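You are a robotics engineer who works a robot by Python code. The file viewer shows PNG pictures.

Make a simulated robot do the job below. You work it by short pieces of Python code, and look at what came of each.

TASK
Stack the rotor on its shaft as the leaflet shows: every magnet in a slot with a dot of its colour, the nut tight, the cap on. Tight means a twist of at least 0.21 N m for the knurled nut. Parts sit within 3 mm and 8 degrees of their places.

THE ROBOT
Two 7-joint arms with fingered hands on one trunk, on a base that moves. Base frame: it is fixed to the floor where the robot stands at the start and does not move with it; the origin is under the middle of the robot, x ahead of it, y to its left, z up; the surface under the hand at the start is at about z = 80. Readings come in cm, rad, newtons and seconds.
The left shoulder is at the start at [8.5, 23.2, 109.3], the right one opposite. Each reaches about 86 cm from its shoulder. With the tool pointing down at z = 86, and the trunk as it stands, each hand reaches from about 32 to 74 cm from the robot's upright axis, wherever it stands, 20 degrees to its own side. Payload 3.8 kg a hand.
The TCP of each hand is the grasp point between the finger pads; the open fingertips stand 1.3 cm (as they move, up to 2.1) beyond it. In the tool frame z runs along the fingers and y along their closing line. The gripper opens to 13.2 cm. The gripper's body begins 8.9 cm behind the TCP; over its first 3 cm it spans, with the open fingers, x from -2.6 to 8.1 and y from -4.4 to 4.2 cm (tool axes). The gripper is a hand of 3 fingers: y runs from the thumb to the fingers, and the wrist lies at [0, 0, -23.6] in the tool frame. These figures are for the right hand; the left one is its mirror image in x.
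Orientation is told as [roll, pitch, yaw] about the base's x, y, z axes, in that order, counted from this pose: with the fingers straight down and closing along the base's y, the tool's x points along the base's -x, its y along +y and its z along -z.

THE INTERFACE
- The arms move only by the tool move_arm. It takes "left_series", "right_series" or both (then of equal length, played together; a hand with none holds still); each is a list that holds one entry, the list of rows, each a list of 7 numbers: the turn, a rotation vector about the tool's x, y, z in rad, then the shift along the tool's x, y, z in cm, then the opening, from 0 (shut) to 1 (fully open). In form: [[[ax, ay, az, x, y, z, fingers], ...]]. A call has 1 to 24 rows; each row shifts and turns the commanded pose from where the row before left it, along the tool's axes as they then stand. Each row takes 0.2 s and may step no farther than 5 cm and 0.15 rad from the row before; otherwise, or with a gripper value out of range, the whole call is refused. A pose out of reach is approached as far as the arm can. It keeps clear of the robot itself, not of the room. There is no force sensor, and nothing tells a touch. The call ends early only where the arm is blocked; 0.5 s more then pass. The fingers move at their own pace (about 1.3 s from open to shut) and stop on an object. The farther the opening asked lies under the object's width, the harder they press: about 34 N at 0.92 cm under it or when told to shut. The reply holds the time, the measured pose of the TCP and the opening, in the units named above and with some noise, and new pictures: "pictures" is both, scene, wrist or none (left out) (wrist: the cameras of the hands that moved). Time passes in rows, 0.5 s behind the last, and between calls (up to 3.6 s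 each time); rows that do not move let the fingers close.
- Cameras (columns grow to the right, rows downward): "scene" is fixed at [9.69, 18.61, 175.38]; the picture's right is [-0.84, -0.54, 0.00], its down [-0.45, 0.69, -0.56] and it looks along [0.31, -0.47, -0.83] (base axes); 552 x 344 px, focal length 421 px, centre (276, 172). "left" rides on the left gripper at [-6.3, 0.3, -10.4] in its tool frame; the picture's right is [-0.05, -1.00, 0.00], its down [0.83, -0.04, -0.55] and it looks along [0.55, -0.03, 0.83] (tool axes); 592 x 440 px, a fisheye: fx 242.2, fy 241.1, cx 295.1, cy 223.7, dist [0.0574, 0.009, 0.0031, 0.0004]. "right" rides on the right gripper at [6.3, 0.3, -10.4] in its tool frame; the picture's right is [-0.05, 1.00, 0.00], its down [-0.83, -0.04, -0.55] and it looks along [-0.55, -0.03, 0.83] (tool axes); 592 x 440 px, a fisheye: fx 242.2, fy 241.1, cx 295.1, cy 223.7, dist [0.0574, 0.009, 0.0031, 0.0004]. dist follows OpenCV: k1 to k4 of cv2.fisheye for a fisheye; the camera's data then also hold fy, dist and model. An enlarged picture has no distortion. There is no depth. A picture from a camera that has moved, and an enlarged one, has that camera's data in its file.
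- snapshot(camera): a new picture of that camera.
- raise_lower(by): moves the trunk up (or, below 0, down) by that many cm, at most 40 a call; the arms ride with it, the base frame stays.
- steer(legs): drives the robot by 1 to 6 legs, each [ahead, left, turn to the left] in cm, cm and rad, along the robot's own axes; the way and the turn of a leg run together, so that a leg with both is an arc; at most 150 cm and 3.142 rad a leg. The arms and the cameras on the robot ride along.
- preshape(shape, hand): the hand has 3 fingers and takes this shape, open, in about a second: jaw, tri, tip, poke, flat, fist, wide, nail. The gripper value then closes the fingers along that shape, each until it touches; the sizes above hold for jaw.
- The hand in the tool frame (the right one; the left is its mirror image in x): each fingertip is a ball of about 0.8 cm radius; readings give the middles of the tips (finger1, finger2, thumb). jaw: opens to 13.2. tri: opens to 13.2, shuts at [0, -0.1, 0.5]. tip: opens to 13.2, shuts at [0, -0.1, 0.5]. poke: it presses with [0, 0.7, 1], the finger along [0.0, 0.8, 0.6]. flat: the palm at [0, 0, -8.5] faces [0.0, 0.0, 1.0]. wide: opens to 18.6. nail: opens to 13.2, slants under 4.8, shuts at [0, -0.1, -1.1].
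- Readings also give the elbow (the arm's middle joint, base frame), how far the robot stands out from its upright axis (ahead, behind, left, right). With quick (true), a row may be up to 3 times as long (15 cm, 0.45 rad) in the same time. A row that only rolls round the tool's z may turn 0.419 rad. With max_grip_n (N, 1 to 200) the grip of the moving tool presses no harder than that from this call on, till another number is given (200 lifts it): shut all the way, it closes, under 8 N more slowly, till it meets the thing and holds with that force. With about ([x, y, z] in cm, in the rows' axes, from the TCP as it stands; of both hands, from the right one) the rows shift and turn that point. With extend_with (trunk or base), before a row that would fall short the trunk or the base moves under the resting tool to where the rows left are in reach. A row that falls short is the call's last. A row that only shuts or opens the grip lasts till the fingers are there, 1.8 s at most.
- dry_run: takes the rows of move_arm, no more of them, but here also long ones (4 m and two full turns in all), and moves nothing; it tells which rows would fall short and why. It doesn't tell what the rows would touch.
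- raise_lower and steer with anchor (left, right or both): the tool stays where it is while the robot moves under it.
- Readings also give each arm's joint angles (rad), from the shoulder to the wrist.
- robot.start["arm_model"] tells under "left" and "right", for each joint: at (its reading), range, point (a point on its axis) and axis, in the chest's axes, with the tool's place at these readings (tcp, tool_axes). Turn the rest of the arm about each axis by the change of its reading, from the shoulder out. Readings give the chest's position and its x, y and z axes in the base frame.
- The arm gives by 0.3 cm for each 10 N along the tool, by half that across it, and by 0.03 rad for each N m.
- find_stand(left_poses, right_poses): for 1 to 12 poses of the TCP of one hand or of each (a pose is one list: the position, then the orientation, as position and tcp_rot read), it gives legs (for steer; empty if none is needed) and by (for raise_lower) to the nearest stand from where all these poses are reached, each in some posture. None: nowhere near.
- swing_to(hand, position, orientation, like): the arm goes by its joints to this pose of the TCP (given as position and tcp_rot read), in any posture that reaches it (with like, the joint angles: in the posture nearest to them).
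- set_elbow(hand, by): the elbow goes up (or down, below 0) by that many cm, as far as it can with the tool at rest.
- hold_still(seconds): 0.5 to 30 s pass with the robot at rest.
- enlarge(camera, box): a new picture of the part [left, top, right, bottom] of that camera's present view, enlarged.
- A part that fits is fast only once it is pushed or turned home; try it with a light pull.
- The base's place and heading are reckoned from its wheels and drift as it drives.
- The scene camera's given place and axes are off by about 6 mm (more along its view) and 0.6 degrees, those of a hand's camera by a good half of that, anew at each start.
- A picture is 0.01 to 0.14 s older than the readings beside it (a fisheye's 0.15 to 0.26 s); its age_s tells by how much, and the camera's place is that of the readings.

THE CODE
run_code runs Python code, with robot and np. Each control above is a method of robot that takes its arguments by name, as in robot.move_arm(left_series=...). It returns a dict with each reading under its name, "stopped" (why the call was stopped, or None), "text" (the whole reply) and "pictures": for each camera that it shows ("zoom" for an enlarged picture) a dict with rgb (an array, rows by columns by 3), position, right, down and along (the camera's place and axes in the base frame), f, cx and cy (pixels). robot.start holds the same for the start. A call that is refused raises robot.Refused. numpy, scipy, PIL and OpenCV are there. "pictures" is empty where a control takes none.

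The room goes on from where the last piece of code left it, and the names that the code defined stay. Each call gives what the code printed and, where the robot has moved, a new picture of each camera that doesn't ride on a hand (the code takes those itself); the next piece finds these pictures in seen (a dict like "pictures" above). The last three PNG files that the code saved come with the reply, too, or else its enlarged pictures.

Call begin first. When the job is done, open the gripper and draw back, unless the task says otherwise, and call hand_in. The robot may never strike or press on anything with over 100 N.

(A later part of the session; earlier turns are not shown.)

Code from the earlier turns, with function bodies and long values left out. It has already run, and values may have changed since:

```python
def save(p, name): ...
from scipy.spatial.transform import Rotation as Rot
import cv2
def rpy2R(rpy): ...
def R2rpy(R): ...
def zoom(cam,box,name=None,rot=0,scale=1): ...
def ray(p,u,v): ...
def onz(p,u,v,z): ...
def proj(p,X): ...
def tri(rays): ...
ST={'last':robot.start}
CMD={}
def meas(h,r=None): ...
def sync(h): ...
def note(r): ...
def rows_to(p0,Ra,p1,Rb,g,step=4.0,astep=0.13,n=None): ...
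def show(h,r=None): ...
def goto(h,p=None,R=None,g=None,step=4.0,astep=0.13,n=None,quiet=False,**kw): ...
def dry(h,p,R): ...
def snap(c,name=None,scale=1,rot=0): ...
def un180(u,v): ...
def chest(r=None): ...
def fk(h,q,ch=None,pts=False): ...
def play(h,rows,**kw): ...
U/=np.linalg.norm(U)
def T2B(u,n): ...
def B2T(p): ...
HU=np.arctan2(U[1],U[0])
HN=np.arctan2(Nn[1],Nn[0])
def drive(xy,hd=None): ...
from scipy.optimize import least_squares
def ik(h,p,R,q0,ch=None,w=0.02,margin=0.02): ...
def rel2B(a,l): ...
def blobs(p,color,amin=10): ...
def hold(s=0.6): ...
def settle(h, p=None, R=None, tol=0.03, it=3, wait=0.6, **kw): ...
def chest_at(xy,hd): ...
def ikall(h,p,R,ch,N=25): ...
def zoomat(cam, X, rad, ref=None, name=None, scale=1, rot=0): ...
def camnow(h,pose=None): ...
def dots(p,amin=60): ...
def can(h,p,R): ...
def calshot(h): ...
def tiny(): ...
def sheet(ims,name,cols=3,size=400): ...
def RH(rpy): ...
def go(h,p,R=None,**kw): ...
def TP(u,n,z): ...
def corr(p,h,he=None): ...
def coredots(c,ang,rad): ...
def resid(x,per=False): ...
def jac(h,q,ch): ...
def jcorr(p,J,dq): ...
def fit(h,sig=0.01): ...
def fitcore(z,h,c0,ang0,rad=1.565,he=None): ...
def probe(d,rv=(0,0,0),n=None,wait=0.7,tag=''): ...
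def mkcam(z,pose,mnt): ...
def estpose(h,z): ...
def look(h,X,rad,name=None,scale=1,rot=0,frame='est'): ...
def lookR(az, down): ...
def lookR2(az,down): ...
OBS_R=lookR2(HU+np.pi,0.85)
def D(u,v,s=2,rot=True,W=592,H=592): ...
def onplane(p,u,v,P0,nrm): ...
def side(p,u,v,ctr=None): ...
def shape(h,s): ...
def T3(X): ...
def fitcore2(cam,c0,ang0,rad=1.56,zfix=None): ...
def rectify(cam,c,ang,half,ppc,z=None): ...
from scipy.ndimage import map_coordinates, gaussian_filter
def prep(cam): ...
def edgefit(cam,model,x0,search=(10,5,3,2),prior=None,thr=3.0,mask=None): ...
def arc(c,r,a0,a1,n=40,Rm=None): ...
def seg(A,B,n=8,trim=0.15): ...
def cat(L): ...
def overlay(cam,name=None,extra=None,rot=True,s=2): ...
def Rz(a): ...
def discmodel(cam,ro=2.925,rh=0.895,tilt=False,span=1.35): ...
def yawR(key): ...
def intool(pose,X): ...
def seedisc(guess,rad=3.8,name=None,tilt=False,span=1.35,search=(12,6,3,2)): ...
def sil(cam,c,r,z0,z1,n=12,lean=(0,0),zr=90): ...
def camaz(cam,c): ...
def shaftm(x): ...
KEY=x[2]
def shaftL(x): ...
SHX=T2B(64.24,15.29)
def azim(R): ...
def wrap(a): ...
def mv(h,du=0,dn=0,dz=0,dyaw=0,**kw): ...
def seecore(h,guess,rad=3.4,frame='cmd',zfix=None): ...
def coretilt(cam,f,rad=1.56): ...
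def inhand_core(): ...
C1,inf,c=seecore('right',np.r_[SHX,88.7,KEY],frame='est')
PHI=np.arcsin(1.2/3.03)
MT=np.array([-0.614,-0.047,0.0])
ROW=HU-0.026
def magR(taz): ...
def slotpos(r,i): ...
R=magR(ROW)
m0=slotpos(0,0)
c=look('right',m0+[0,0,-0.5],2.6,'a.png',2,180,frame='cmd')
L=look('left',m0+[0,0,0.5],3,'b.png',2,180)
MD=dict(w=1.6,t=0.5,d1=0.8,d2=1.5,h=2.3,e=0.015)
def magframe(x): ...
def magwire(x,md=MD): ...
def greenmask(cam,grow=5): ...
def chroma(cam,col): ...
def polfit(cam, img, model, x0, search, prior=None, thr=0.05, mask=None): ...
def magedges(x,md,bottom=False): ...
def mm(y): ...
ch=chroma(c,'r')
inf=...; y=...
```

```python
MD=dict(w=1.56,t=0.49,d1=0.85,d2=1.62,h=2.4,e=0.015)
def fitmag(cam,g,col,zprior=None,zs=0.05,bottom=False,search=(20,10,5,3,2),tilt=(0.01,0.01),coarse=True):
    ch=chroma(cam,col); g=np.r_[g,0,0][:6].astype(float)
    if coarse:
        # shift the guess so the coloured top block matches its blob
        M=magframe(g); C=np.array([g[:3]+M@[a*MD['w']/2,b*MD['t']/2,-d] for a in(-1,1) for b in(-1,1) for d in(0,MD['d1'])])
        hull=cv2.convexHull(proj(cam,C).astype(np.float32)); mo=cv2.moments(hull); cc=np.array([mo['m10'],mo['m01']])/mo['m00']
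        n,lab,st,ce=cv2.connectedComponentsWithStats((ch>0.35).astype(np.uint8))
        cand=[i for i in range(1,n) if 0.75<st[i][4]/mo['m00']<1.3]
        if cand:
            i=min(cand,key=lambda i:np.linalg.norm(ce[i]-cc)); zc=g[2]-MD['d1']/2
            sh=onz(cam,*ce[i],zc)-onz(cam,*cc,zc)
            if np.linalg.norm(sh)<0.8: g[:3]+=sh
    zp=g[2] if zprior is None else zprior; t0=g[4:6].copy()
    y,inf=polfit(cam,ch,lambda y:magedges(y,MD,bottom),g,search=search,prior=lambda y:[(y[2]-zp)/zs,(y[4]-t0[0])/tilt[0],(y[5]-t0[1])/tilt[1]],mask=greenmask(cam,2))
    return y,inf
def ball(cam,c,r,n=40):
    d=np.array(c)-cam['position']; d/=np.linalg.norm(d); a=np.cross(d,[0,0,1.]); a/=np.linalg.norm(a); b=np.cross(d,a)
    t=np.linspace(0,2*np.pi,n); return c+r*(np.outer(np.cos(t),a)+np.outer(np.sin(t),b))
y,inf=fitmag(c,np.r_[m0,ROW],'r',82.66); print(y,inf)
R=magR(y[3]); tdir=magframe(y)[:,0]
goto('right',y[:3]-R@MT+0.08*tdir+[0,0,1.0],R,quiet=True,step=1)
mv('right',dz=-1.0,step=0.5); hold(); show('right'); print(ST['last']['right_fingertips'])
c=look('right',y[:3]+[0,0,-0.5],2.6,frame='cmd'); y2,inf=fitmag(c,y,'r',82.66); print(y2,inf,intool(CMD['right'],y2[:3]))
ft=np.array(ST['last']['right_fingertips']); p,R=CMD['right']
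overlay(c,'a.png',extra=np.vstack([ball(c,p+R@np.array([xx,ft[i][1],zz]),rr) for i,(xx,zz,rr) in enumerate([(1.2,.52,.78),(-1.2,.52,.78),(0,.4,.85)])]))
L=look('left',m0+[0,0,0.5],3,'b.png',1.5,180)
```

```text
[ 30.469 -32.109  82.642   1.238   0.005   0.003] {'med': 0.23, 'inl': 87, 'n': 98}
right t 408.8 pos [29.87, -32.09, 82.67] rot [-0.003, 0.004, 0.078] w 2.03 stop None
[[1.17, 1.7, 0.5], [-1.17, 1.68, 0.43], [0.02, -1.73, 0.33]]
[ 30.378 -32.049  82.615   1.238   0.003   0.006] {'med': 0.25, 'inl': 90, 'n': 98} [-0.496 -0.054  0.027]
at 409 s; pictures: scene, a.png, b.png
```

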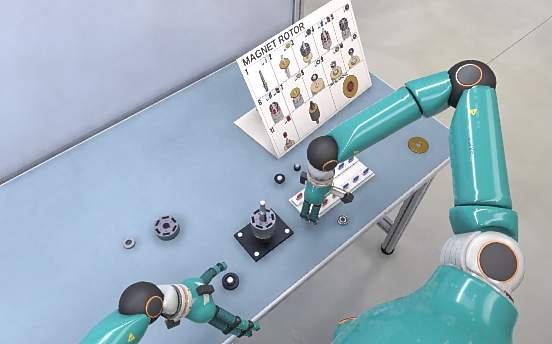

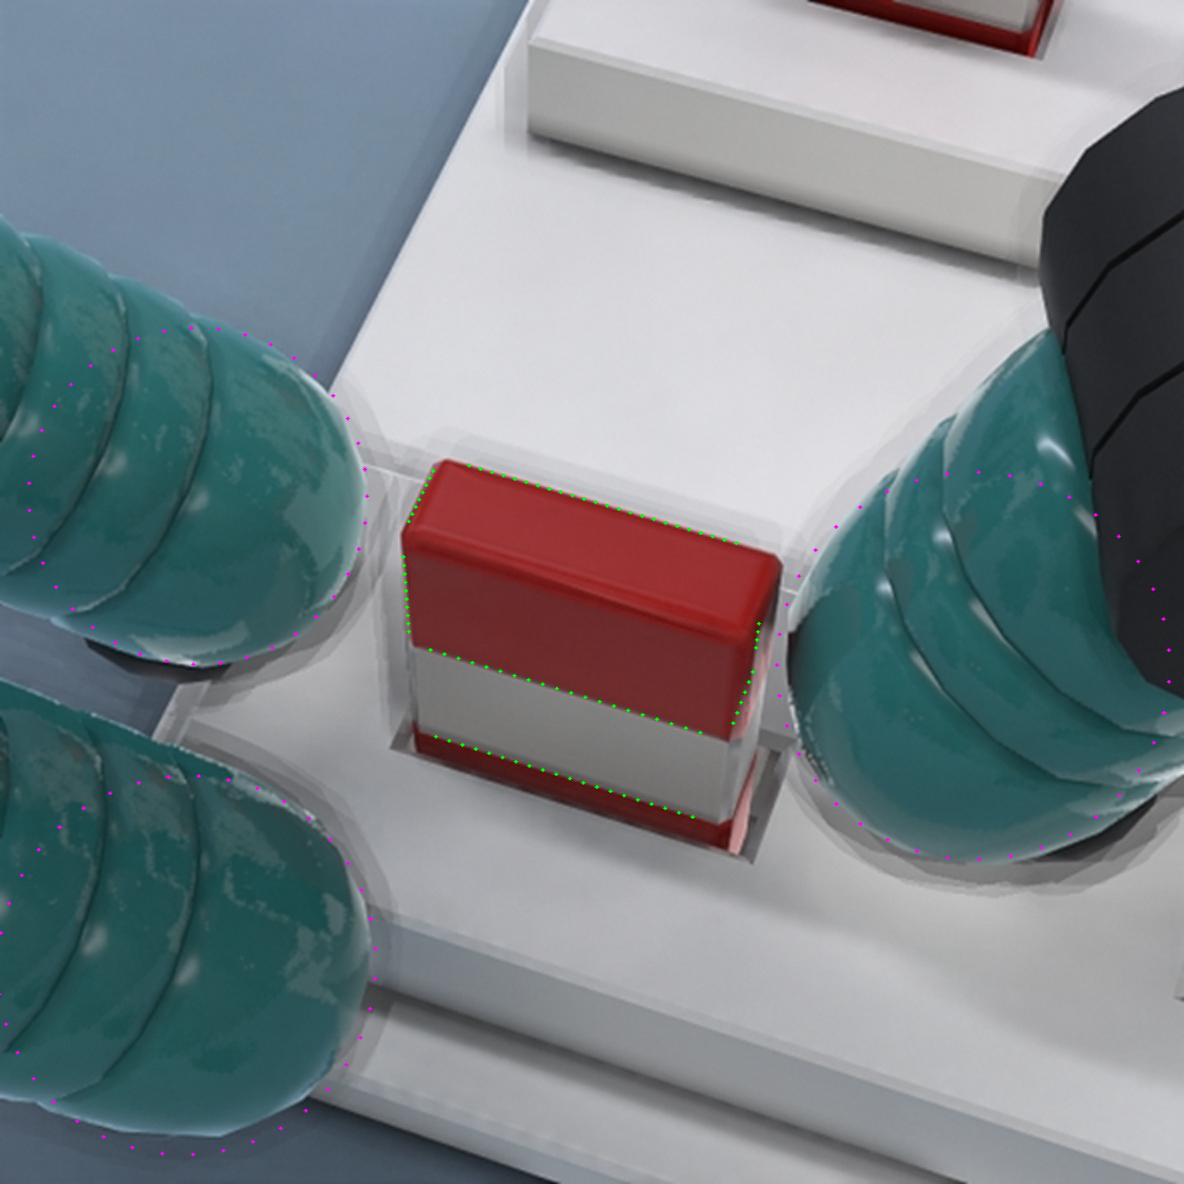

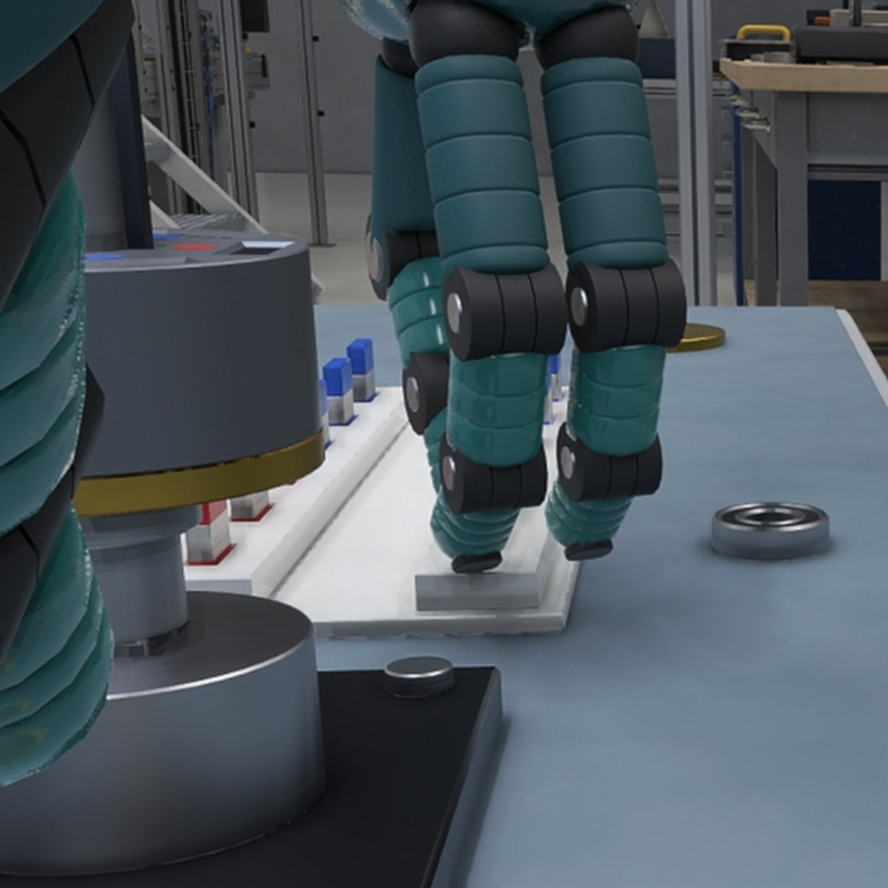

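```python
def magtool(y,pose=None):
    pose=pose or CMD['right']; return intool(pose,y[:3]),pose[1].T@magframe(y)
def centre_on_mag(y,col,tol=(0.08,0.05),it=5):
    for k in range(it):
        p,R=CMD['right']; e=y[:3]-(p+R@MT); M=magframe(y[:4]); et,er=e@M[:,0],e@M[:,1]
        print('  centre',k,round(et,3),round(er,3))
        if abs(et)<tol[0] and abs(er)<tol[1]: break
        goto('right',p+np.r_[e[:2],0]*(0.8 if k else 1),quiet=True); hold()
        c=look('right',y[:3]+[0,0,-0.5],2.6,frame='cmd'); y,inf=fitmag(c,y[:4],col,82.64)
    return y
y=centre_on_mag(y2,'r')
goto('right',g=0.07,max_grip_n=6,quiet=True); hold(1.0); show('right'); print(ST['last']['right_fingertips'])
c=look('right',y[:3]+[0,0,-0.5],2.6,frame='cmd'); y3,inf=fitmag(c,y,'r',82.64,tilt=(0.1,0.1)); print(y3,inf,magtool(y3)[0])
overlay(c,'a.png',s=1.5)
```

```text
centre 0 -0.053 0.106
  centre 1 0.026 0.038
right t 411.8 pos [29.76, -32.21, 82.7] rot [-0.003, 0.002, 0.078] w 1.29 stop None
[[1.22, 1.09, 0.33], [-1.16, 1.4, 0.46], [-0.01, -1.39, 0.3]]
[ 30.368 -31.86   82.645   1.255  -0.003   0.038] {'med': 0.21, 'inl': 67, 'n': 98} [-0.618  0.142 -0.003]
at 412 s; pictures: scene, a.png
```

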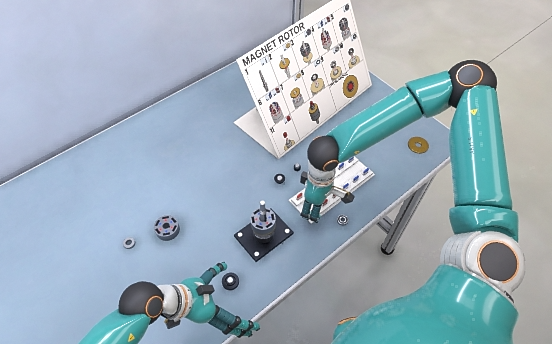

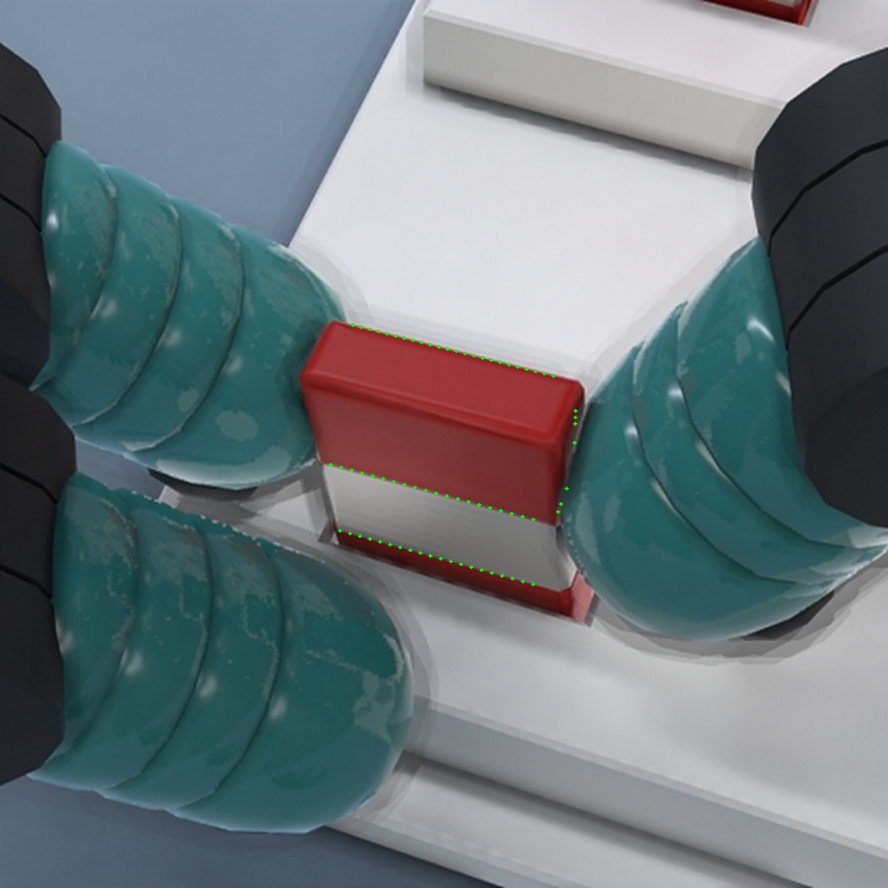

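```python
def fitmag(cam,g,col,zprior=None,zs=0.05,bottom=False,search=(20,10,5,3,2),tilt=(0.01,0.01),coarse=True):
    ch=chroma(cam,col); g=np.r_[g,0,0][:6].astype(float)
    if coarse:
        M=magframe(g); C=np.array([g[:3]+M@[a*MD['w']/2,b*MD['t']/2,-d] for a in(-1,1) for b in(-1,1) for d in(0,MD['d1'])])
        hull=cv2.convexHull(proj(cam,C).astype(np.float32)); mo=cv2.moments(hull); cc=np.array([mo['m10'],mo['m01']])/mo['m00']
        n,lab,st,ce=cv2.connectedComponentsWithStats((ch>0.35).astype(np.uint8))
        cand=[i for i in range(1,n) if 0.75<st[i][4]/mo['m00']<1.3]
        if cand:
            i=min(cand,key=lambda i:np.linalg.norm(ce[i]-cc)); zc=g[2]-MD['d1']/2
            sh=onz(cam,*ce[i],zc)-onz(cam,*cc,zc)
            if np.linalg.norm(sh)<0.8: g[:3]+=sh
    zp=g[2] if zprior is None else zprior; t0=g[4:6].copy()
    y,inf=polfit(cam,ch,lambda y:magedges(y,MD,bottom),g,search=search,prior=lambda y:[(y[2]-zp)/zs,(y[4]-t0[0])/tilt[0],(y[5]-t0[1])/tilt[1]])
    return y,inf
y3,inf=fitmag(c,y,'r',82.64,tilt=(0.1,0.1)); print(y3,inf,magtool(y3)[0])
goto('right',CMD['right'][0]-0.17*magframe(y[:4])[:,0],quiet=True); hold()
c=look('right',y[:3]+[0,0,-0.5],2.6,frame='cmd'); y4,inf=fitmag(c,y,'r',82.64,tilt=(0.1,0.1)); print(y4,inf,magtool(y4)[0])
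im1=overlay(c,s=1)
mv('right',dz=2.5,step=0.4); hold(); show('right')
g=y4.copy(); g[2]+=2.5
c=look('right',g[:3]+[0,0,-0.8],2.2,frame='cmd'); y5,inf=fitmag(c,g,'r',g[2],tilt=(0.1,0.1),bottom=True); print(y5,inf,magtool(y5)[0])
L=look('left',g[:3]+[0,0,-0.8],3)
sheet([im1,overlay(c,s=1),L['rgb'][::-1,::-1]],'a.png',2,592)
```

```text
[ 30.363 -31.818  82.669   1.21   -0.01    0.112] {'med': 0.22, 'inl': 85, 'n': 98} [-0.617  0.185 -0.027]
[ 30.328 -32.02   82.626   1.184   0.001   0.083] {'med': 0.25, 'inl': 84, 'n': 98} [-0.633  0.142  0.016]
right t 415.4 pos [29.66, -32.34, 85.1] rot [-0.003, 0.002, 0.078] w 1.13 stop None
[ 30.36  -31.981  85.055   1.178  -0.002   0.111] {'med': 0.5, 'inl': 95, 'n': 144} [-0.668  0.178  0.087]
at 415 s; pictures: scene, a.png
```

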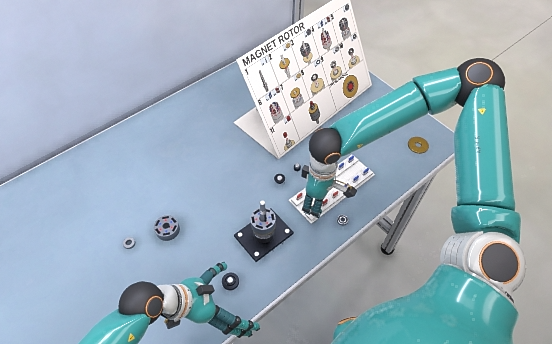

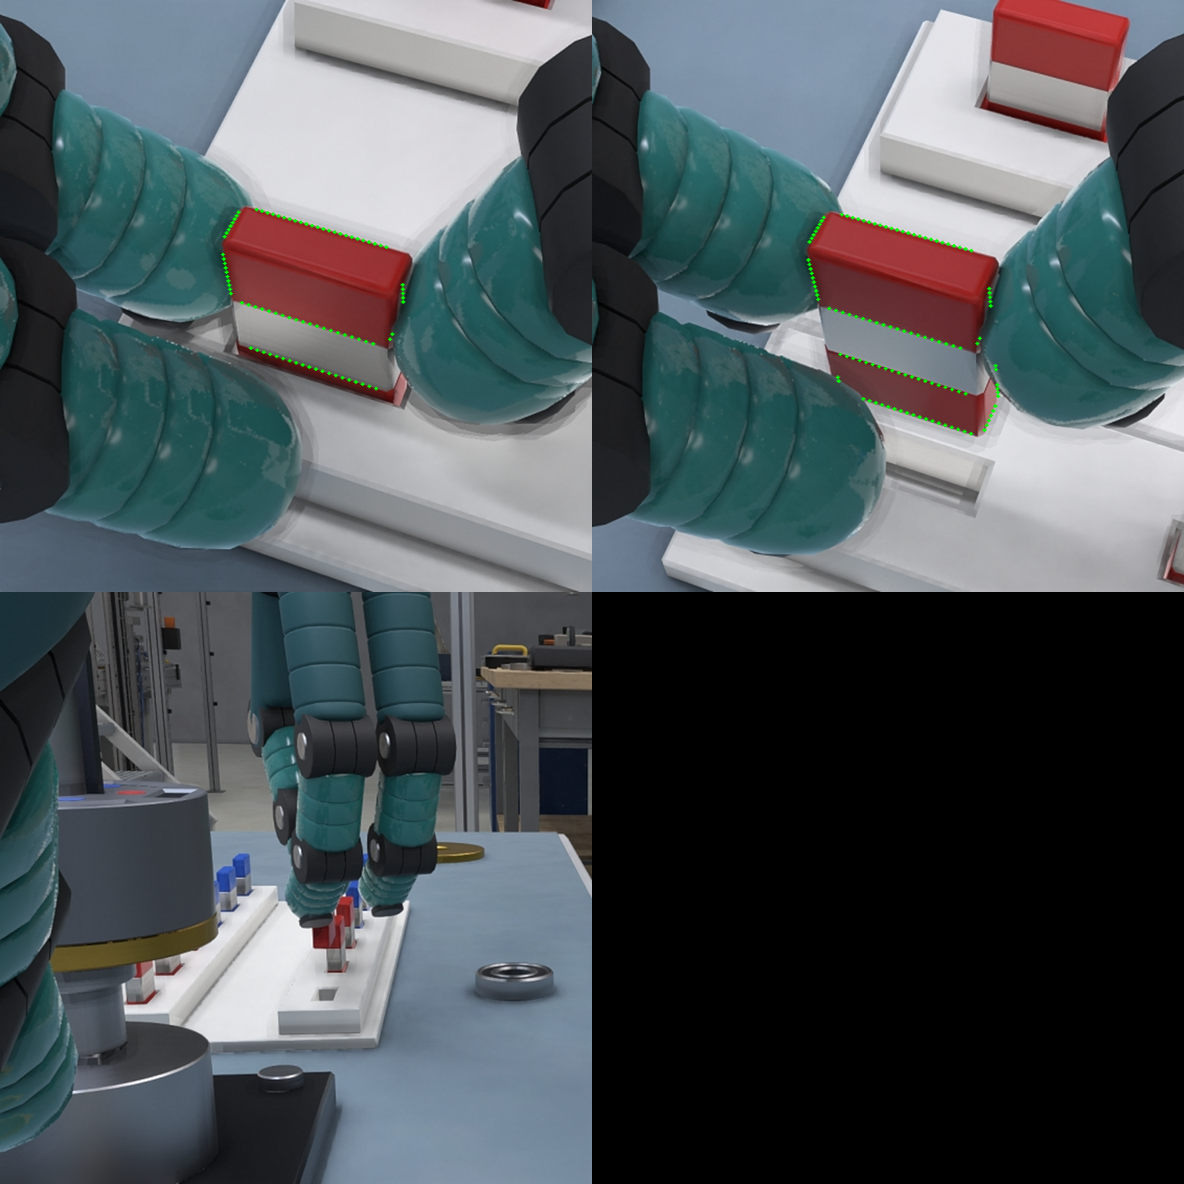

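```python
pt,Mt=magtool(y5)
def slotframe(core,j):
    a=core[3]+j*np.pi/3; r=np.array([np.cos(a),np.sin(a),0]); t=np.array([r[1],-r[0],0])
    return core[:3]+2.3*r,np.c_[t,r,[0,0,1]]
def pose_for(pt,Mt,B,Ms):
    R=Ms@Mt.T; return B+Ms[:,2]*MD['h']-R@pt,R
def magguess(pt,Mt,pose=None):
    p,R=pose or CMD['right']; M=R@Mt; a=np.arctan2(M[1,0],M[0,0]); M0=magframe(np.r_[0,0,0,a]); rv=Rot.from_matrix(M0.T@M).as_rotvec()
    return np.r_[p+R@pt,a+rv[2],rv[0],rv[1]]
S,Ms=slotframe(C1,0)
p,R=pose_for(pt,Mt,S+[0,0,0.6],Ms)
mv('right',dn=-3,dz=8,step=3)
go('right',p+Ms[:,1]*3+[0,0,2],R,quiet=True,step=3)
go('right',p,R,quiet=True,step=1)
go('left',TP(80,13,88.5),OBS_R,quiet=True); hold(); show('right')
g=magguess(pt,Mt)
c=look('right',g[:3]+[0,0,-1.8],3.4,frame='cmd'); y6,inf=fitmag(c,g,'r',g[2],tilt=(0.1,0.1),bottom=True); print(y6,inf,magtool(y6)[0],pt)
fc,rm,n=fitcore2(c,C1[:3],C1[3]); print(fc,rm,n)
overlay(c,'a.png')
L=look('left',S+[0,0,1],2.2,'b.png',2,180)
```

```text
right t 420.5 pos [35.05, -20.29, 91.74] rot [0.102, -0.046, 0.139] w 1.13 stop None
[ 35.731 -19.789  91.773   1.248   0.001   0.007] {'med': 0.27, 'inl': 96, 'n': 144} [-0.693  0.182  0.101] [-0.668  0.178  0.087]
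[ 37.948 -20.409  88.856   2.89 ] 3.624311759058159e-06 1
at 421 s; pictures: scene, a.png, b.png
```

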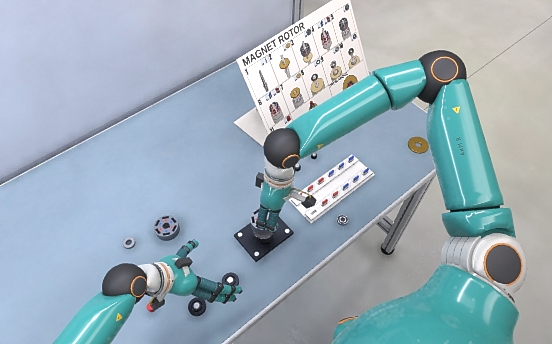

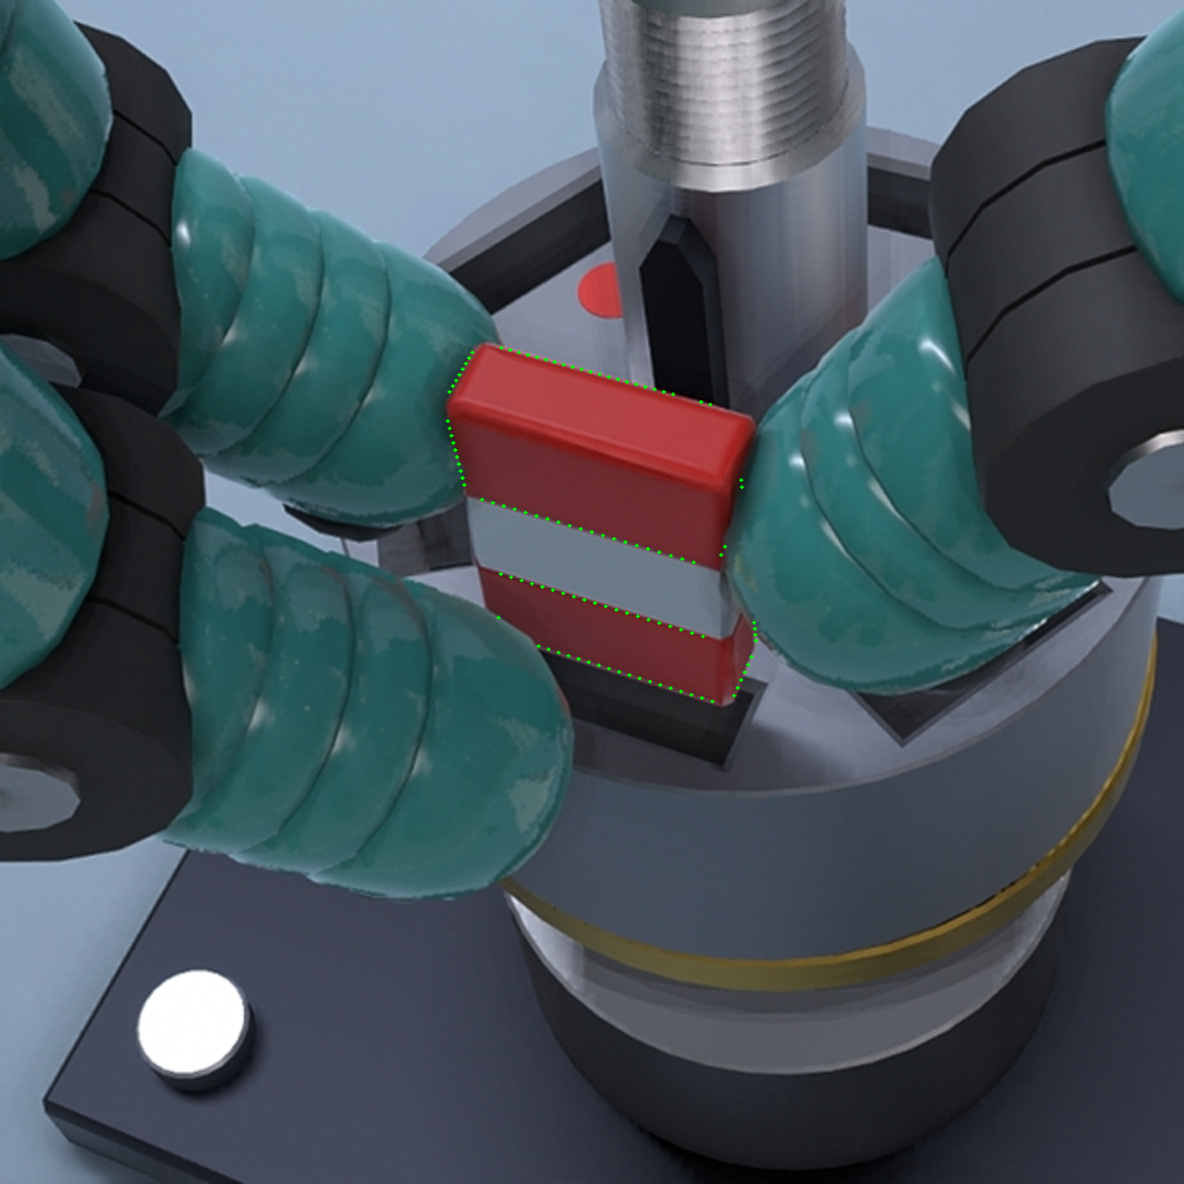

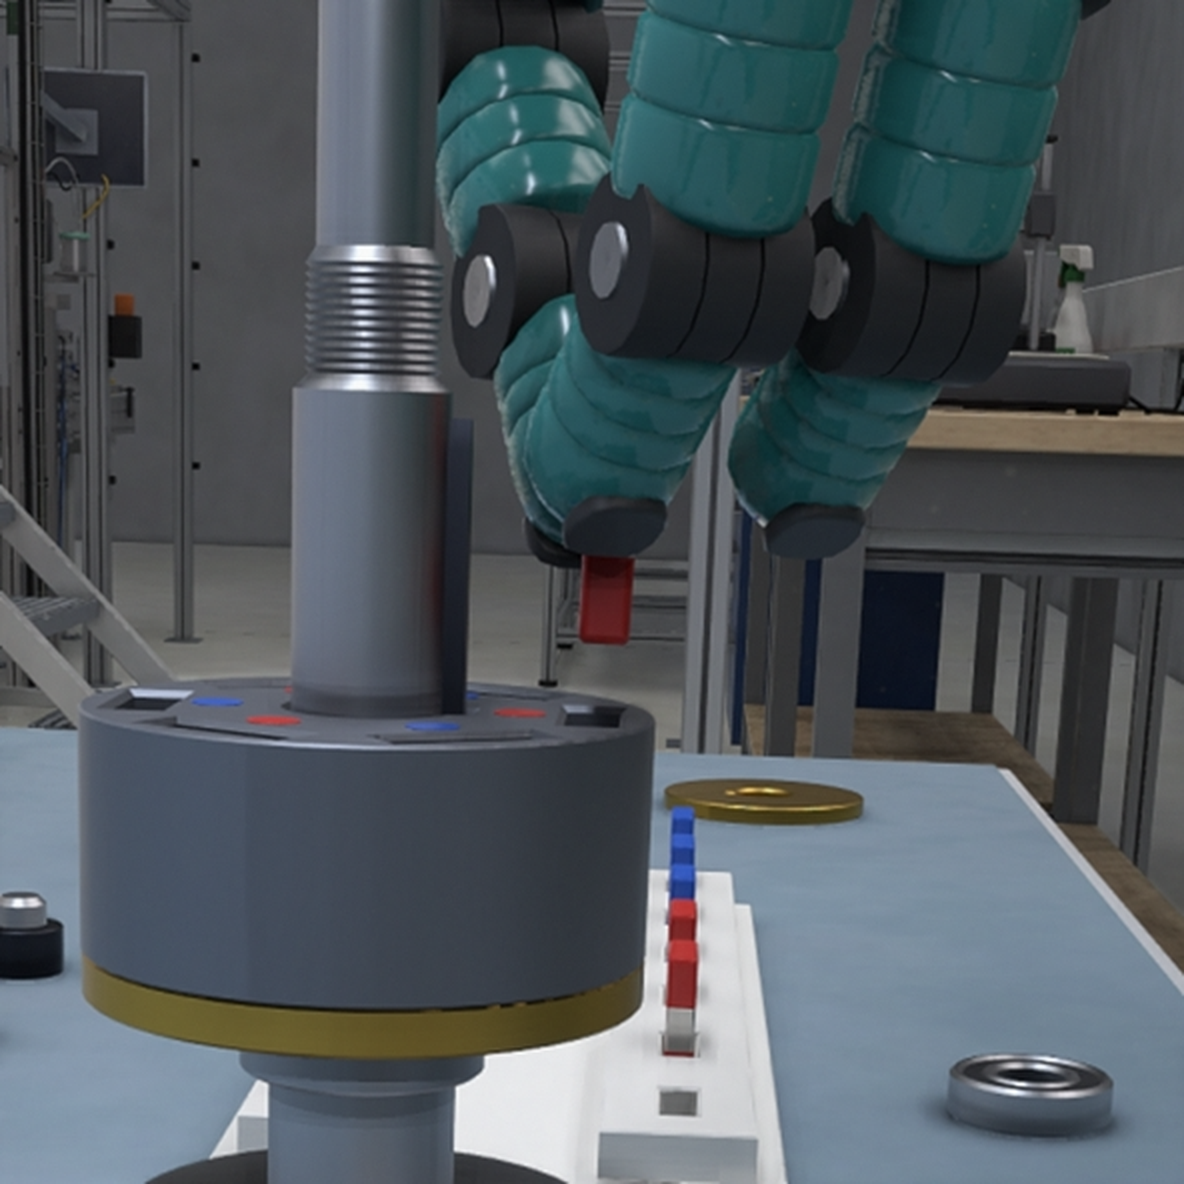

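```python
def coreedges(x,cam,lower=True):
    c=x[:3]; L=[]; az=camaz(cam,c)
    for j in range(6):
        a=x[3]+j*np.pi/3; r=np.array([np.cos(a),np.sin(a),0]); t=np.array([r[1],-r[0],0]); S=c+2.3*r
        v=cam['position']-S
        for (hw,ht,dz,inner) in [(0.895,0.345,0,False),(0.83,0.28,-0.075,True)]:
            K=[S+sa*hw*t+sb*ht*r+[0,0,dz] for sa,sb in [(-1,-1),(1,-1),(1,1),(-1,1)]]
            for k,(n,out) in enumerate([(16,-r),(6,t),(16,r),(6,-t)]):
                if inner and out@v>0.5: continue
                L.append(seg(K[k],K[(k+1)%4],n,0.08))
        L.append(arc(c+1.56*r,0.27,0,2*np.pi*15/16,16))
    L.append(arc(c,2.9,0,2*np.pi,140))
    if lower: L.append(arc(c+[0,0,-2.49],2.925,az-1.0,az+1.0,40))
    return cat(L)
def hullmask(cam,P,grow=3):
    m=np.zeros(cam['rgb'].shape[:2],np.uint8); cv2.fillConvexPoly(m,cv2.convexHull(np.clip(proj(cam,P),-3000,3000).astype(np.int32)),1)
    return cv2.dilate(m,np.ones((2*grow+1,2*grow+1),np.uint8))>0
def occl(cam,core,y=None):
    m=greenmask(cam,4)
    m|=hullmask(cam,np.vstack([arc(core[:3],0.82,0,6.28,24)[0],arc(np.r_[core[:2],92],0.82,0,6.28,24)[0]]),2)
    m|=hullmask(cam,np.vstack([arc(np.r_[core[:2],92],0.7,0,6.28,24)[0],arc(np.r_[core[:2],96],0.62,0,6.28,24)[0]]),2)
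    if y is not None: m|=hullmask(cam,magwire(y,MD),4)
    return m
def fitcore_edges(cam,g,mask,rng=0.24,zs=0.05):
    sm=prep(cam); gx=np.stack([np.gradient(s,axis=1) for s in sm],-1); gy=np.stack([np.gradient(s,axis=0) for s in sm],-1)
    P,T=coreedges(g,cam); uv=proj(cam,P); t=proj(cam,P+0.01*T)-uv; t/=np.linalg.norm(t,axis=1)[:,None]; nr=np.c_[-t[:,1],t[:,0]]
    Jx=(proj(cam,P+[0.1,0,0])-uv)/0.1; Jy=(proj(cam,P+[0,0.1,0])-uv)/0.1; H,W=mask.shape
    gs=np.arange(-rng,rng+1e-6,0.01); sc=np.zeros((len(gs),len(gs)))
    for i,a in enumerate(gs):
        q=uv[None]+a*Jx[None]+gs[:,None,None]*Jy[None]; ui=np.clip(np.round(q[...,0]).astype(int),0,W-1); vi=np.clip(np.round(q[...,1]).astype(int),0,H-1)
        v=np.linalg.norm(gx[vi,ui]*nr[None,:,0,None]+gy[vi,ui]*nr[None,:,1,None],axis=-1); v=np.minimum(v,8)
        v[mask[vi,ui]|(ui==0)|(ui==W-1)|(vi==0)|(vi==H-1)]=1.0
        sc[i]=v.sum(1)
    i,j=np.unravel_index(gaussian_filter(sc,0.7).argmax(),sc.shape); g2=g.copy(); g2[:2]+=[gs[i],gs[j]]
    x,inf=edgefit(cam,lambda x:coreedges(x,cam),g2,search=(2.5,2,1.5),prior=lambda x:[(x[2]-g[2])/zs,(x[3]-g[3])/0.005],thr=2.0,mask=mask)
    inf['peak']=round(float(sc.max()/np.median(sc)),2)
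    return x,inf
def magerr(y,core,j):
    S,Ms=slotframe(core,j); M=magframe(y); B=y[:3]-M[:,2]*MD['h']
    return Ms.T@(B-S),Rot.from_matrix(Ms.T@M).as_rotvec()
for zs in (0.03,0.3):
    fc,inf=fitcore_edges(c,C1,occl(c,C1,y6),zs=zs); print(fc,inf,magerr(y6,fc,0))
overlay(c,'a.png')
print('left view: magnet bottom z',side(L,*D(606,643),S[:2]+0.78*U),'core top',side(L,*D(370,744),C1[:2]+2.9*U))
```

```text
[ 37.864 -20.427  88.886   2.817] {'med': 0.26, 'inl': 179, 'n': 672, 'peak': 1.71} (array([-0.09 , -0.072,  0.487]), array([0.001, 0.007, 0.001]))
[ 37.863 -20.427  88.886   2.817] {'med': 0.26, 'inl': 179, 'n': 672, 'peak': 1.71} (array([-0.09 , -0.072,  0.486]), array([0.001, 0.007, 0.001]))
left view: magnet bottom z [-0.206 89.54 ] core top [-0.375 88.743]
at 421 s; pictures: a.png
```

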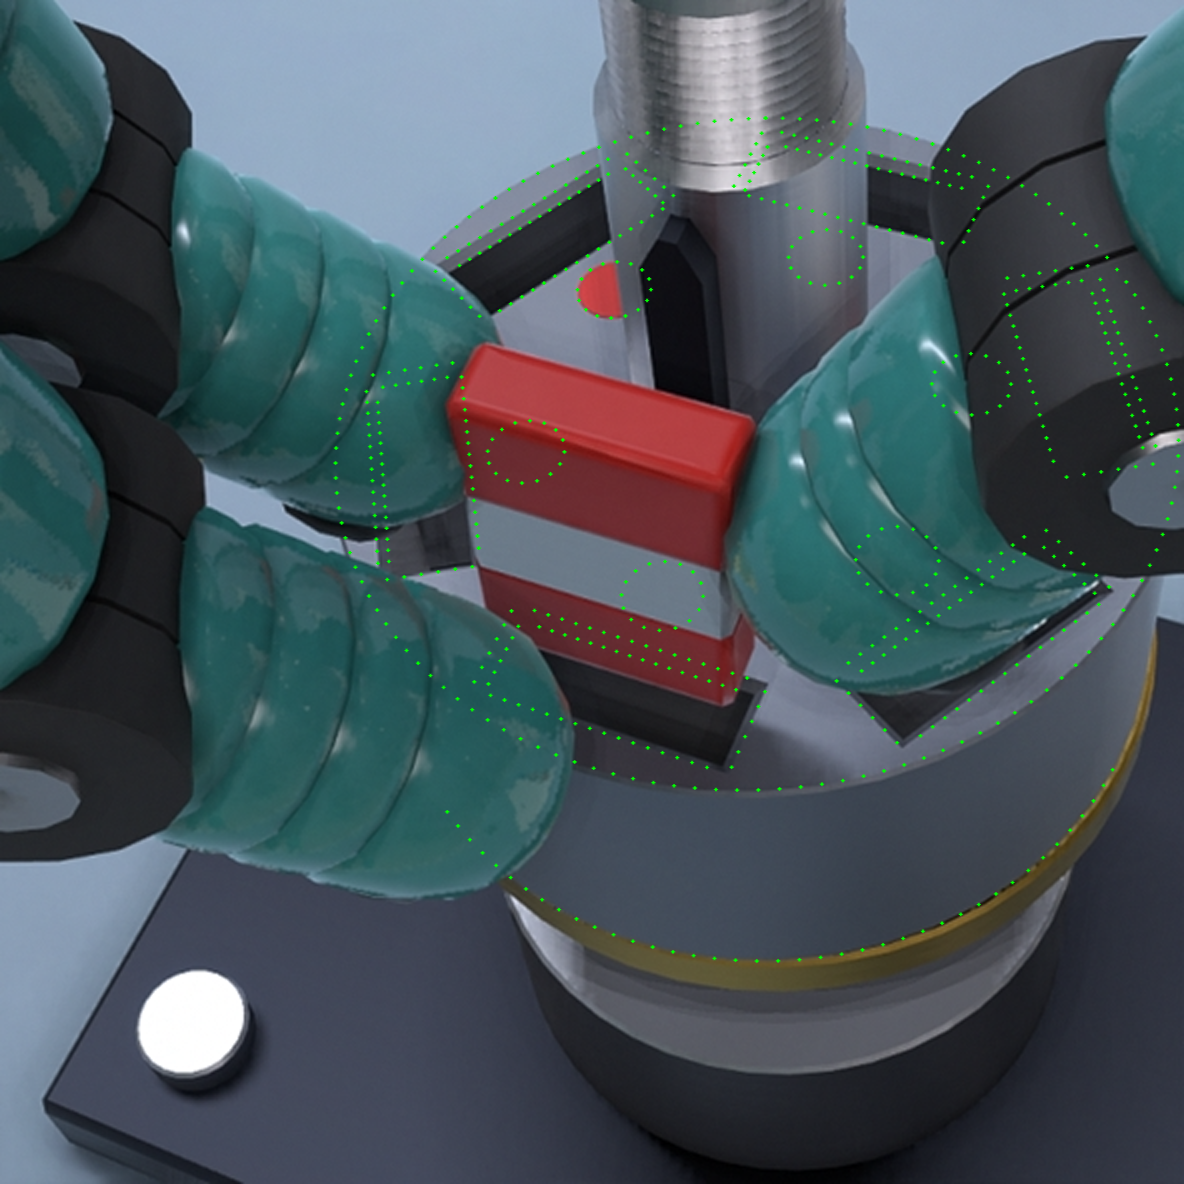

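```python
def fitcore_side(L,g):
    az=camaz(L,g)
    def m(x):
        c=x[:3]
        return cat(sil(L,c,2.925,c[2]-2.3,c[2]-0.2,20)+[arc(c+[0,0,-2.49],2.925,az-1.1,az+1.1,40),arc(c+[0,0,-0.02],2.915,az-1.1,az+1.1,40)]+sil(L,c,0.785,c[2]+0.3,91.8,10)[1:])
    v=g[:2]-L['position'][:2]; v/=np.linalg.norm(v)
    return edgefit(L,m,g[:3],search=(10,5,3,2),prior=lambda x:[((x[:2]-g[:2])@v)/0.01],thr=1.5)
fl,inf=fitcore_side(L,fc); print(fl,inf)
L2=dict(L); L2['position']=L['position']+(fc[:3]-fl)
chL=chroma(L2,'r')
def sideedges(x,md):
    M=magframe(x); w,t,e,h=md['w']/2,md['t']/2,md['e'],md['h']; P=lambda a,b,d: x[:3]+M@np.array([a,b,-d]); I=P(w,0,h-0.3)
    Ls=[seg(P(w,-t,h-0.7),P(w,-t,h-0.1),12,0),seg(P(w,t,h-0.7),P(w,t,h-0.1),12,0),seg(P(w-e,-t,h),P(w-e,t,h),10,0.2)]
    a,b=cat(Ls); return a,b,np.tile(I,(len(a),1))
g=y6.copy(); d=(c['position']-g[:3]); g[:3]+=d/d[2]*0.3
yl,inf=polfit(L2,chL,lambda x:sideedges(np.r_[x[:3],g[3],x[3],g[5]],dict(MD,t=x[4])),np.r_[g[:3],0,0.49],search=(10,5,3,2),prior=lambda x:[(x[:2]-g[:2])@U*100]); print(yl,inf)
EL=L2['fit'][1]; okL=None
yr,inf=polfit(c,chroma(c,'r'),lambda y:magedges(y[:6],dict(MD,w=y[6],t=y[7],d1=y[8],d2=y[9],h=y[10]),True),np.r_[g,1.52,.48,.83,1.57,2.33],search=(5,3,2),prior=lambda y:[(y[2]-g[2])*100,y[4]*1000]); print(yr,inf)
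ER=c['fit'][1]
def dist_to(cam,PT,E):
    P,T=PT[:2]; uv=proj(cam,P); t=proj(cam,P+0.01*T)-uv; t/=np.linalg.norm(t,axis=1)[:,None]; nr=np.c_[-t[:,1],t[:,0]]
    k=np.linalg.norm(E[:,None]-uv[None],axis=-1).argmin(1); return ((E-uv[k])*nr[k]).sum(1)
def jr(y):
    md=dict(MD,w=y[6],t=y[7],d1=y[8],d2=y[9],h=y[10])
    return np.r_[dist_to(c,magedges(y[:6],md,True),ER),dist_to(L2,sideedges(y[:6],md),EL),(y[8]+y[9]-y[10])*100]
s=least_squares(jr,yr,loss='cauchy',f_scale=0.6); yj=s.x; print(yj,np.median(abs(s.fun)))
print('tool',magtool(yj[:6])[0])
sheet([overlay(c,s=2)[250:850,300:900],overlay(L2,s=2)[400:1000,200:800]],'a.png',2,600)
```

```text
[ 37.807 -20.418  88.782] {'med': 0.27, 'inl': 108, 'n': 130}
[ 35.472 -19.832  92.03   -0.033   0.487] {'med': 0.21, 'inl': 34, 'n': 34}
[ 35.491 -19.861  92.073   1.259  -0.     -0.012   1.54    0.473   0.827   1.551   2.338] {'med': 0.23, 'inl': 99, 'n': 144}
[ 35.469 -19.864  92.09    1.268  -0.037  -0.027   1.531   0.478   0.851   1.628   2.481] 0.24408003607928752
tool [-0.437  0.177 -0.231]
at 421 s; pictures: a.png
```

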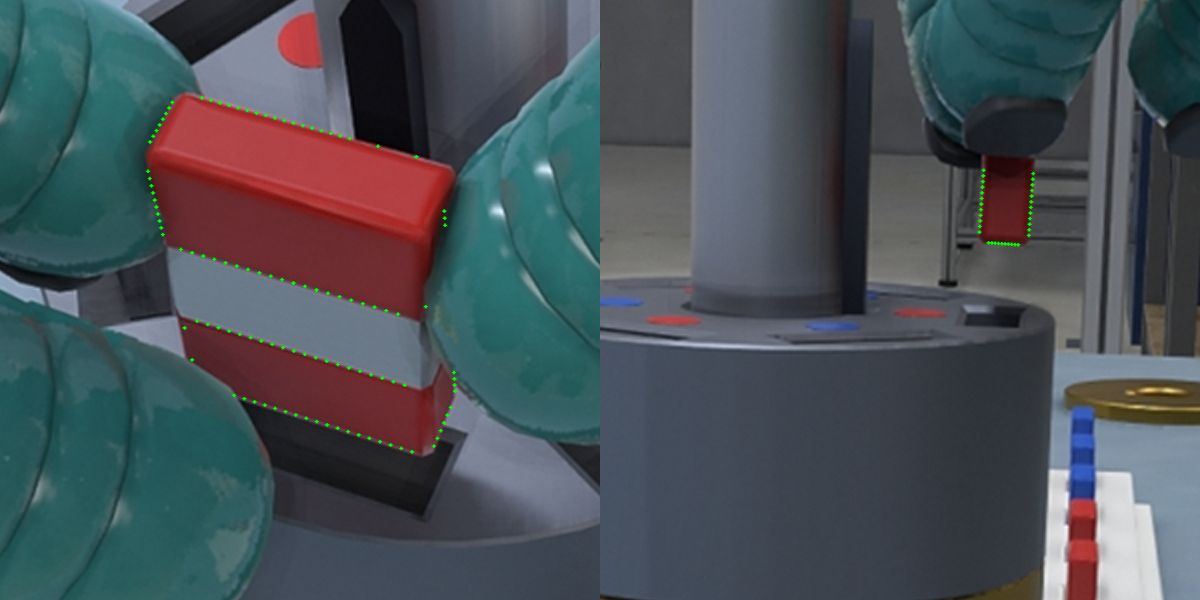

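```python
MD=dict(w=1.56,t=0.485,d1=0.83,d2=1.56,h=2.39,rho=0.04,e=0.015)
def boxedges(x,cam,md,spec=None,low=True):
    # silhouette and colour edges of the rounded magnet; spec fixes the choice of edges
    M=magframe(x); rho=md['rho']; w,t=md['w']/2,md['t']/2; h,d1,d2=md['h'],md['d1'],md['d2']
    C=M.T@(cam['position']-x[:3])
    if spec is None:
        vis=lambda ax,s: s*C[ax]>(w,t)[ax] if ax<2 else (C[2]>0 if s>0 else C[2]<-h)
        spec=[]
        for sa in(-1,1):
            for sb in(-1,1):
                if vis(0,sa)!=vis(1,sb): spec+=[('v',sa,sb,0)]+([('v',sa,sb,1)] if low else [])
        for ax in(0,1):
            for s in(-1,1):
                for sz in((1,-1) if low else (1,)):
                    if vis(ax,s)!=vis(2,sz): spec.append(('h',ax,s,sz))
                if vis(ax,s): spec+=[('c',ax,s,0),('c',ax,s,1)]
    P=[];T=[];I=[]
    for k,a,b,d in spec:
        if k=='v':
            z0,z1=(-0.1,-d1+0.06) if d==0 else (-d2-0.06,-h+0.1)
            A,B=np.array([a*(w-rho),b*(t-rho),z0]),np.array([a*(w-rho),b*(t-rho),z1]); n=12; out=np.array([a,b,0.])
        else:
            n=22 if a==1 else 7; r=rho if k=='h' else 0
            z=(-rho if d>0 else -h+rho) if k=='h' else (-d1 if d==0 else -d2)
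            if a==1: A,B=np.array([-w+.1,b*(t-r),z]),np.array([w-.1,b*(t-r),z]); out=np.array([0,b,d*1.])
            else: A,B=np.array([b*(w-r),-t+.09,z]),np.array([b*(w-r),t-.09,z]); out=np.array([b,0,d*1.])
        p,tt=seg(A,B,n,0)
        if k=='c': ins=p+[0,0,0.1 if d==0 else -0.1]
        else:
            nn=np.cross(tt,C-p); nn/=np.linalg.norm(nn,axis=1)[:,None]; nn*=np.sign(nn@out)[:,None]; ins=p-0.05*nn; p=p+rho*nn
        P.append(p);T.append(tt);I.append(ins)
    f=lambda A:np.vstack(A)@M.T
    return x[:3]+f(P),f(T),x[:3]+f(I),spec
def handballs(pose=None):
    p,R=pose or CMD['right']; ft=np.array(ST['last']['right_fingertips']); out=[]
    for i,(xx,rr,dy,dz) in enumerate([(1.2,.8,.73,-.68),(-1.2,.8,.73,-.68),(0,.87,-.47,-.88)]):
        for s in (0,0.6,1.2,1.8,2.4): out.append((p+R@np.array([xx,ft[i][1]+s*dy,(0.45 if i<2 else 0.33)+s*dz]),rr+0.03*s))
    return out
def hidden(cam,P,balls,core=None,margin=0.04):
    o=cam['position']; d=P-o; L=np.linalg.norm(d,axis=1); d=d/L[:,None]; bad=np.zeros(len(P),bool)
    for c,r in balls:
        s=d@(c-o); q=np.linalg.norm(c-o)**2-s**2; r=r+margin
        bad|=(q<r*r)&(s-np.sqrt(np.maximum(r*r-q,0))<L-0.12)
    if core is not None:
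        d2=d[:,:2]; n2=np.linalg.norm(d2,axis=1); u=d2/n2[:,None]; s=u@(core[:2]-o[:2]); q=np.sqrt(np.maximum(np.linalg.norm(core[:2]-o[:2])**2-s**2,0))
        zz=o[2]+d[:,2]*s/n2
        bad|=(s/n2<L)&(zz<96.1)&(q<1.05)
        bad|=P[:,2]<core[2]+0.03
    return bad
def fitmag2(cams,g,col,balls,core=None,low=True,search=(12,6,3,2),prior=None,md=None,free=()):
    md=dict(md or MD); x=np.r_[np.r_[g,0,0][:6],[md[k] for k in free]].astype(float)
    chs=[gaussian_filter(chroma(c,col),0.7) for c in cams]
    mdx=lambda y:dict(md,**dict(zip(free,y[6:])))
    for S in search:
        dat=[]
        for cam,sm in zip(cams,chs):
            P,T,I,spec=boxedges(x[:6],cam,mdx(x),low=low); uv=proj(cam,P); t=proj(cam,P+0.01*T)-uv; t/=np.linalg.norm(t,axis=1)[:,None]; nr=np.c_[-t[:,1],t[:,0]]
            nr*=np.sign(((proj(cam,I)-uv)*nr).sum(1))[:,None]
            s=np.arange(-S-1,S+1.01,0.125); pts=uv[:,None,:]+s[None,:,None]*nr[:,None,:]
            prof=map_coordinates(sm,[pts[...,1],pts[...,0]],order=3,mode='nearest',prefilter=False)
            gr=(prof[:,16:]-prof[:,:-16])/2; sc=s[8:-8]
            k=(gr*np.exp(-0.5*(sc/(S*1.2))**2)).argmax(1)
            k=np.array([max(0,kk-6)+gr[i,max(0,kk-6):kk+7].argmax() for i,kk in enumerate(k)])
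            ok=(gr[np.arange(len(k)),k]>0.05)&(k>0)&(k<len(sc)-1)&(uv>3).all(1)&(uv<588).all(1)&~hidden(cam,P,balls,core)
            dat.append((cam,spec,uv+sc[k][:,None]*nr,nr,ok))
        n=sum(d[4].sum() for d in dat)
        def r(y):
            o=[((proj(cam,boxedges(y[:6],cam,mdx(y),spec)[0])-E)*nr).sum(1)[ok] for cam,spec,E,nr,ok in dat]
            return np.concatenate(o+[np.atleast_1d(prior(y))] if prior else o)
        def rho(z):
            fs=max(0.5,S/5)**2; o=np.array([z,np.ones_like(z),0*z]); t=1+z[:n]/fs
            o[0,:n]=fs*np.log(t); o[1,:n]=1/t; o[2,:n]=-1/t**2/fs; return o
        so=least_squares(r,x,loss=rho); x=so.x
    i=0; inf=[]
    for cam,spec,E,nr,ok in dat:
        d=so.fun[i:i+ok.sum()]; i+=ok.sum(); cam['fit']=(proj(cam,boxedges(x[:6],cam,mdx(x),spec)[0])[ok],E[ok])
        inf.append((int(ok.sum()),int((abs(d)<0.8).sum()),round(float(np.median(abs(d))),2) if len(d) else 9))
    return x,inf
balls=handballs()
g=yj[:6].copy(); g[4]=0
x,inf=fitmag2([c,L2],g,'r',balls,fc,search=(8,4,2,2)); print(x,inf,magerr(x,fc,0),magtool(x)[0])
x2,inf=fitmag2([c,L2],x,'r',balls,fc,search=(3,2,2),free=('w','t','d1','d2','rho')); print(x2,inf,magerr(x2[:6],fc,0))
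sheet([overlay(c,s=2)[250:850,300:900],overlay(L2,s=2)[400:1000,200:800]],'a.png',2,600)
x3,inf=fitmag2([c],x,'r',balls,fc,search=(3,2,2),md=dict(MD,**dict(zip(('w','t','d1','d2','rho'),x2[6:])))); print('mono',x3,inf,magerr(x3[:6],fc,0))
```

```text
[ 35.525 -19.87   92.006   1.277  -0.015  -0.035] [(118, 102, 0.39), (60, 58, 0.13)] (array([-0.131,  0.062,  0.731]), array([-0.014, -0.036,  0.031])) [-0.488  0.155 -0.147]
[ 35.529 -19.878  92.009   1.275  -0.01   -0.041   1.593   0.493   0.827   1.567   0.073] [(115, 109, 0.12), (38, 29, 0.13)] (array([-0.124,  0.067,  0.735]), array([-0.009, -0.042,  0.028]))
mono [ 35.522 -19.881  92.017   1.275  -0.011  -0.042] [(117, 110, 0.11)] (array([-0.126,  0.07 ,  0.743]), array([-0.01 , -0.043,  0.028]))
at 421 s; pictures: a.png
```

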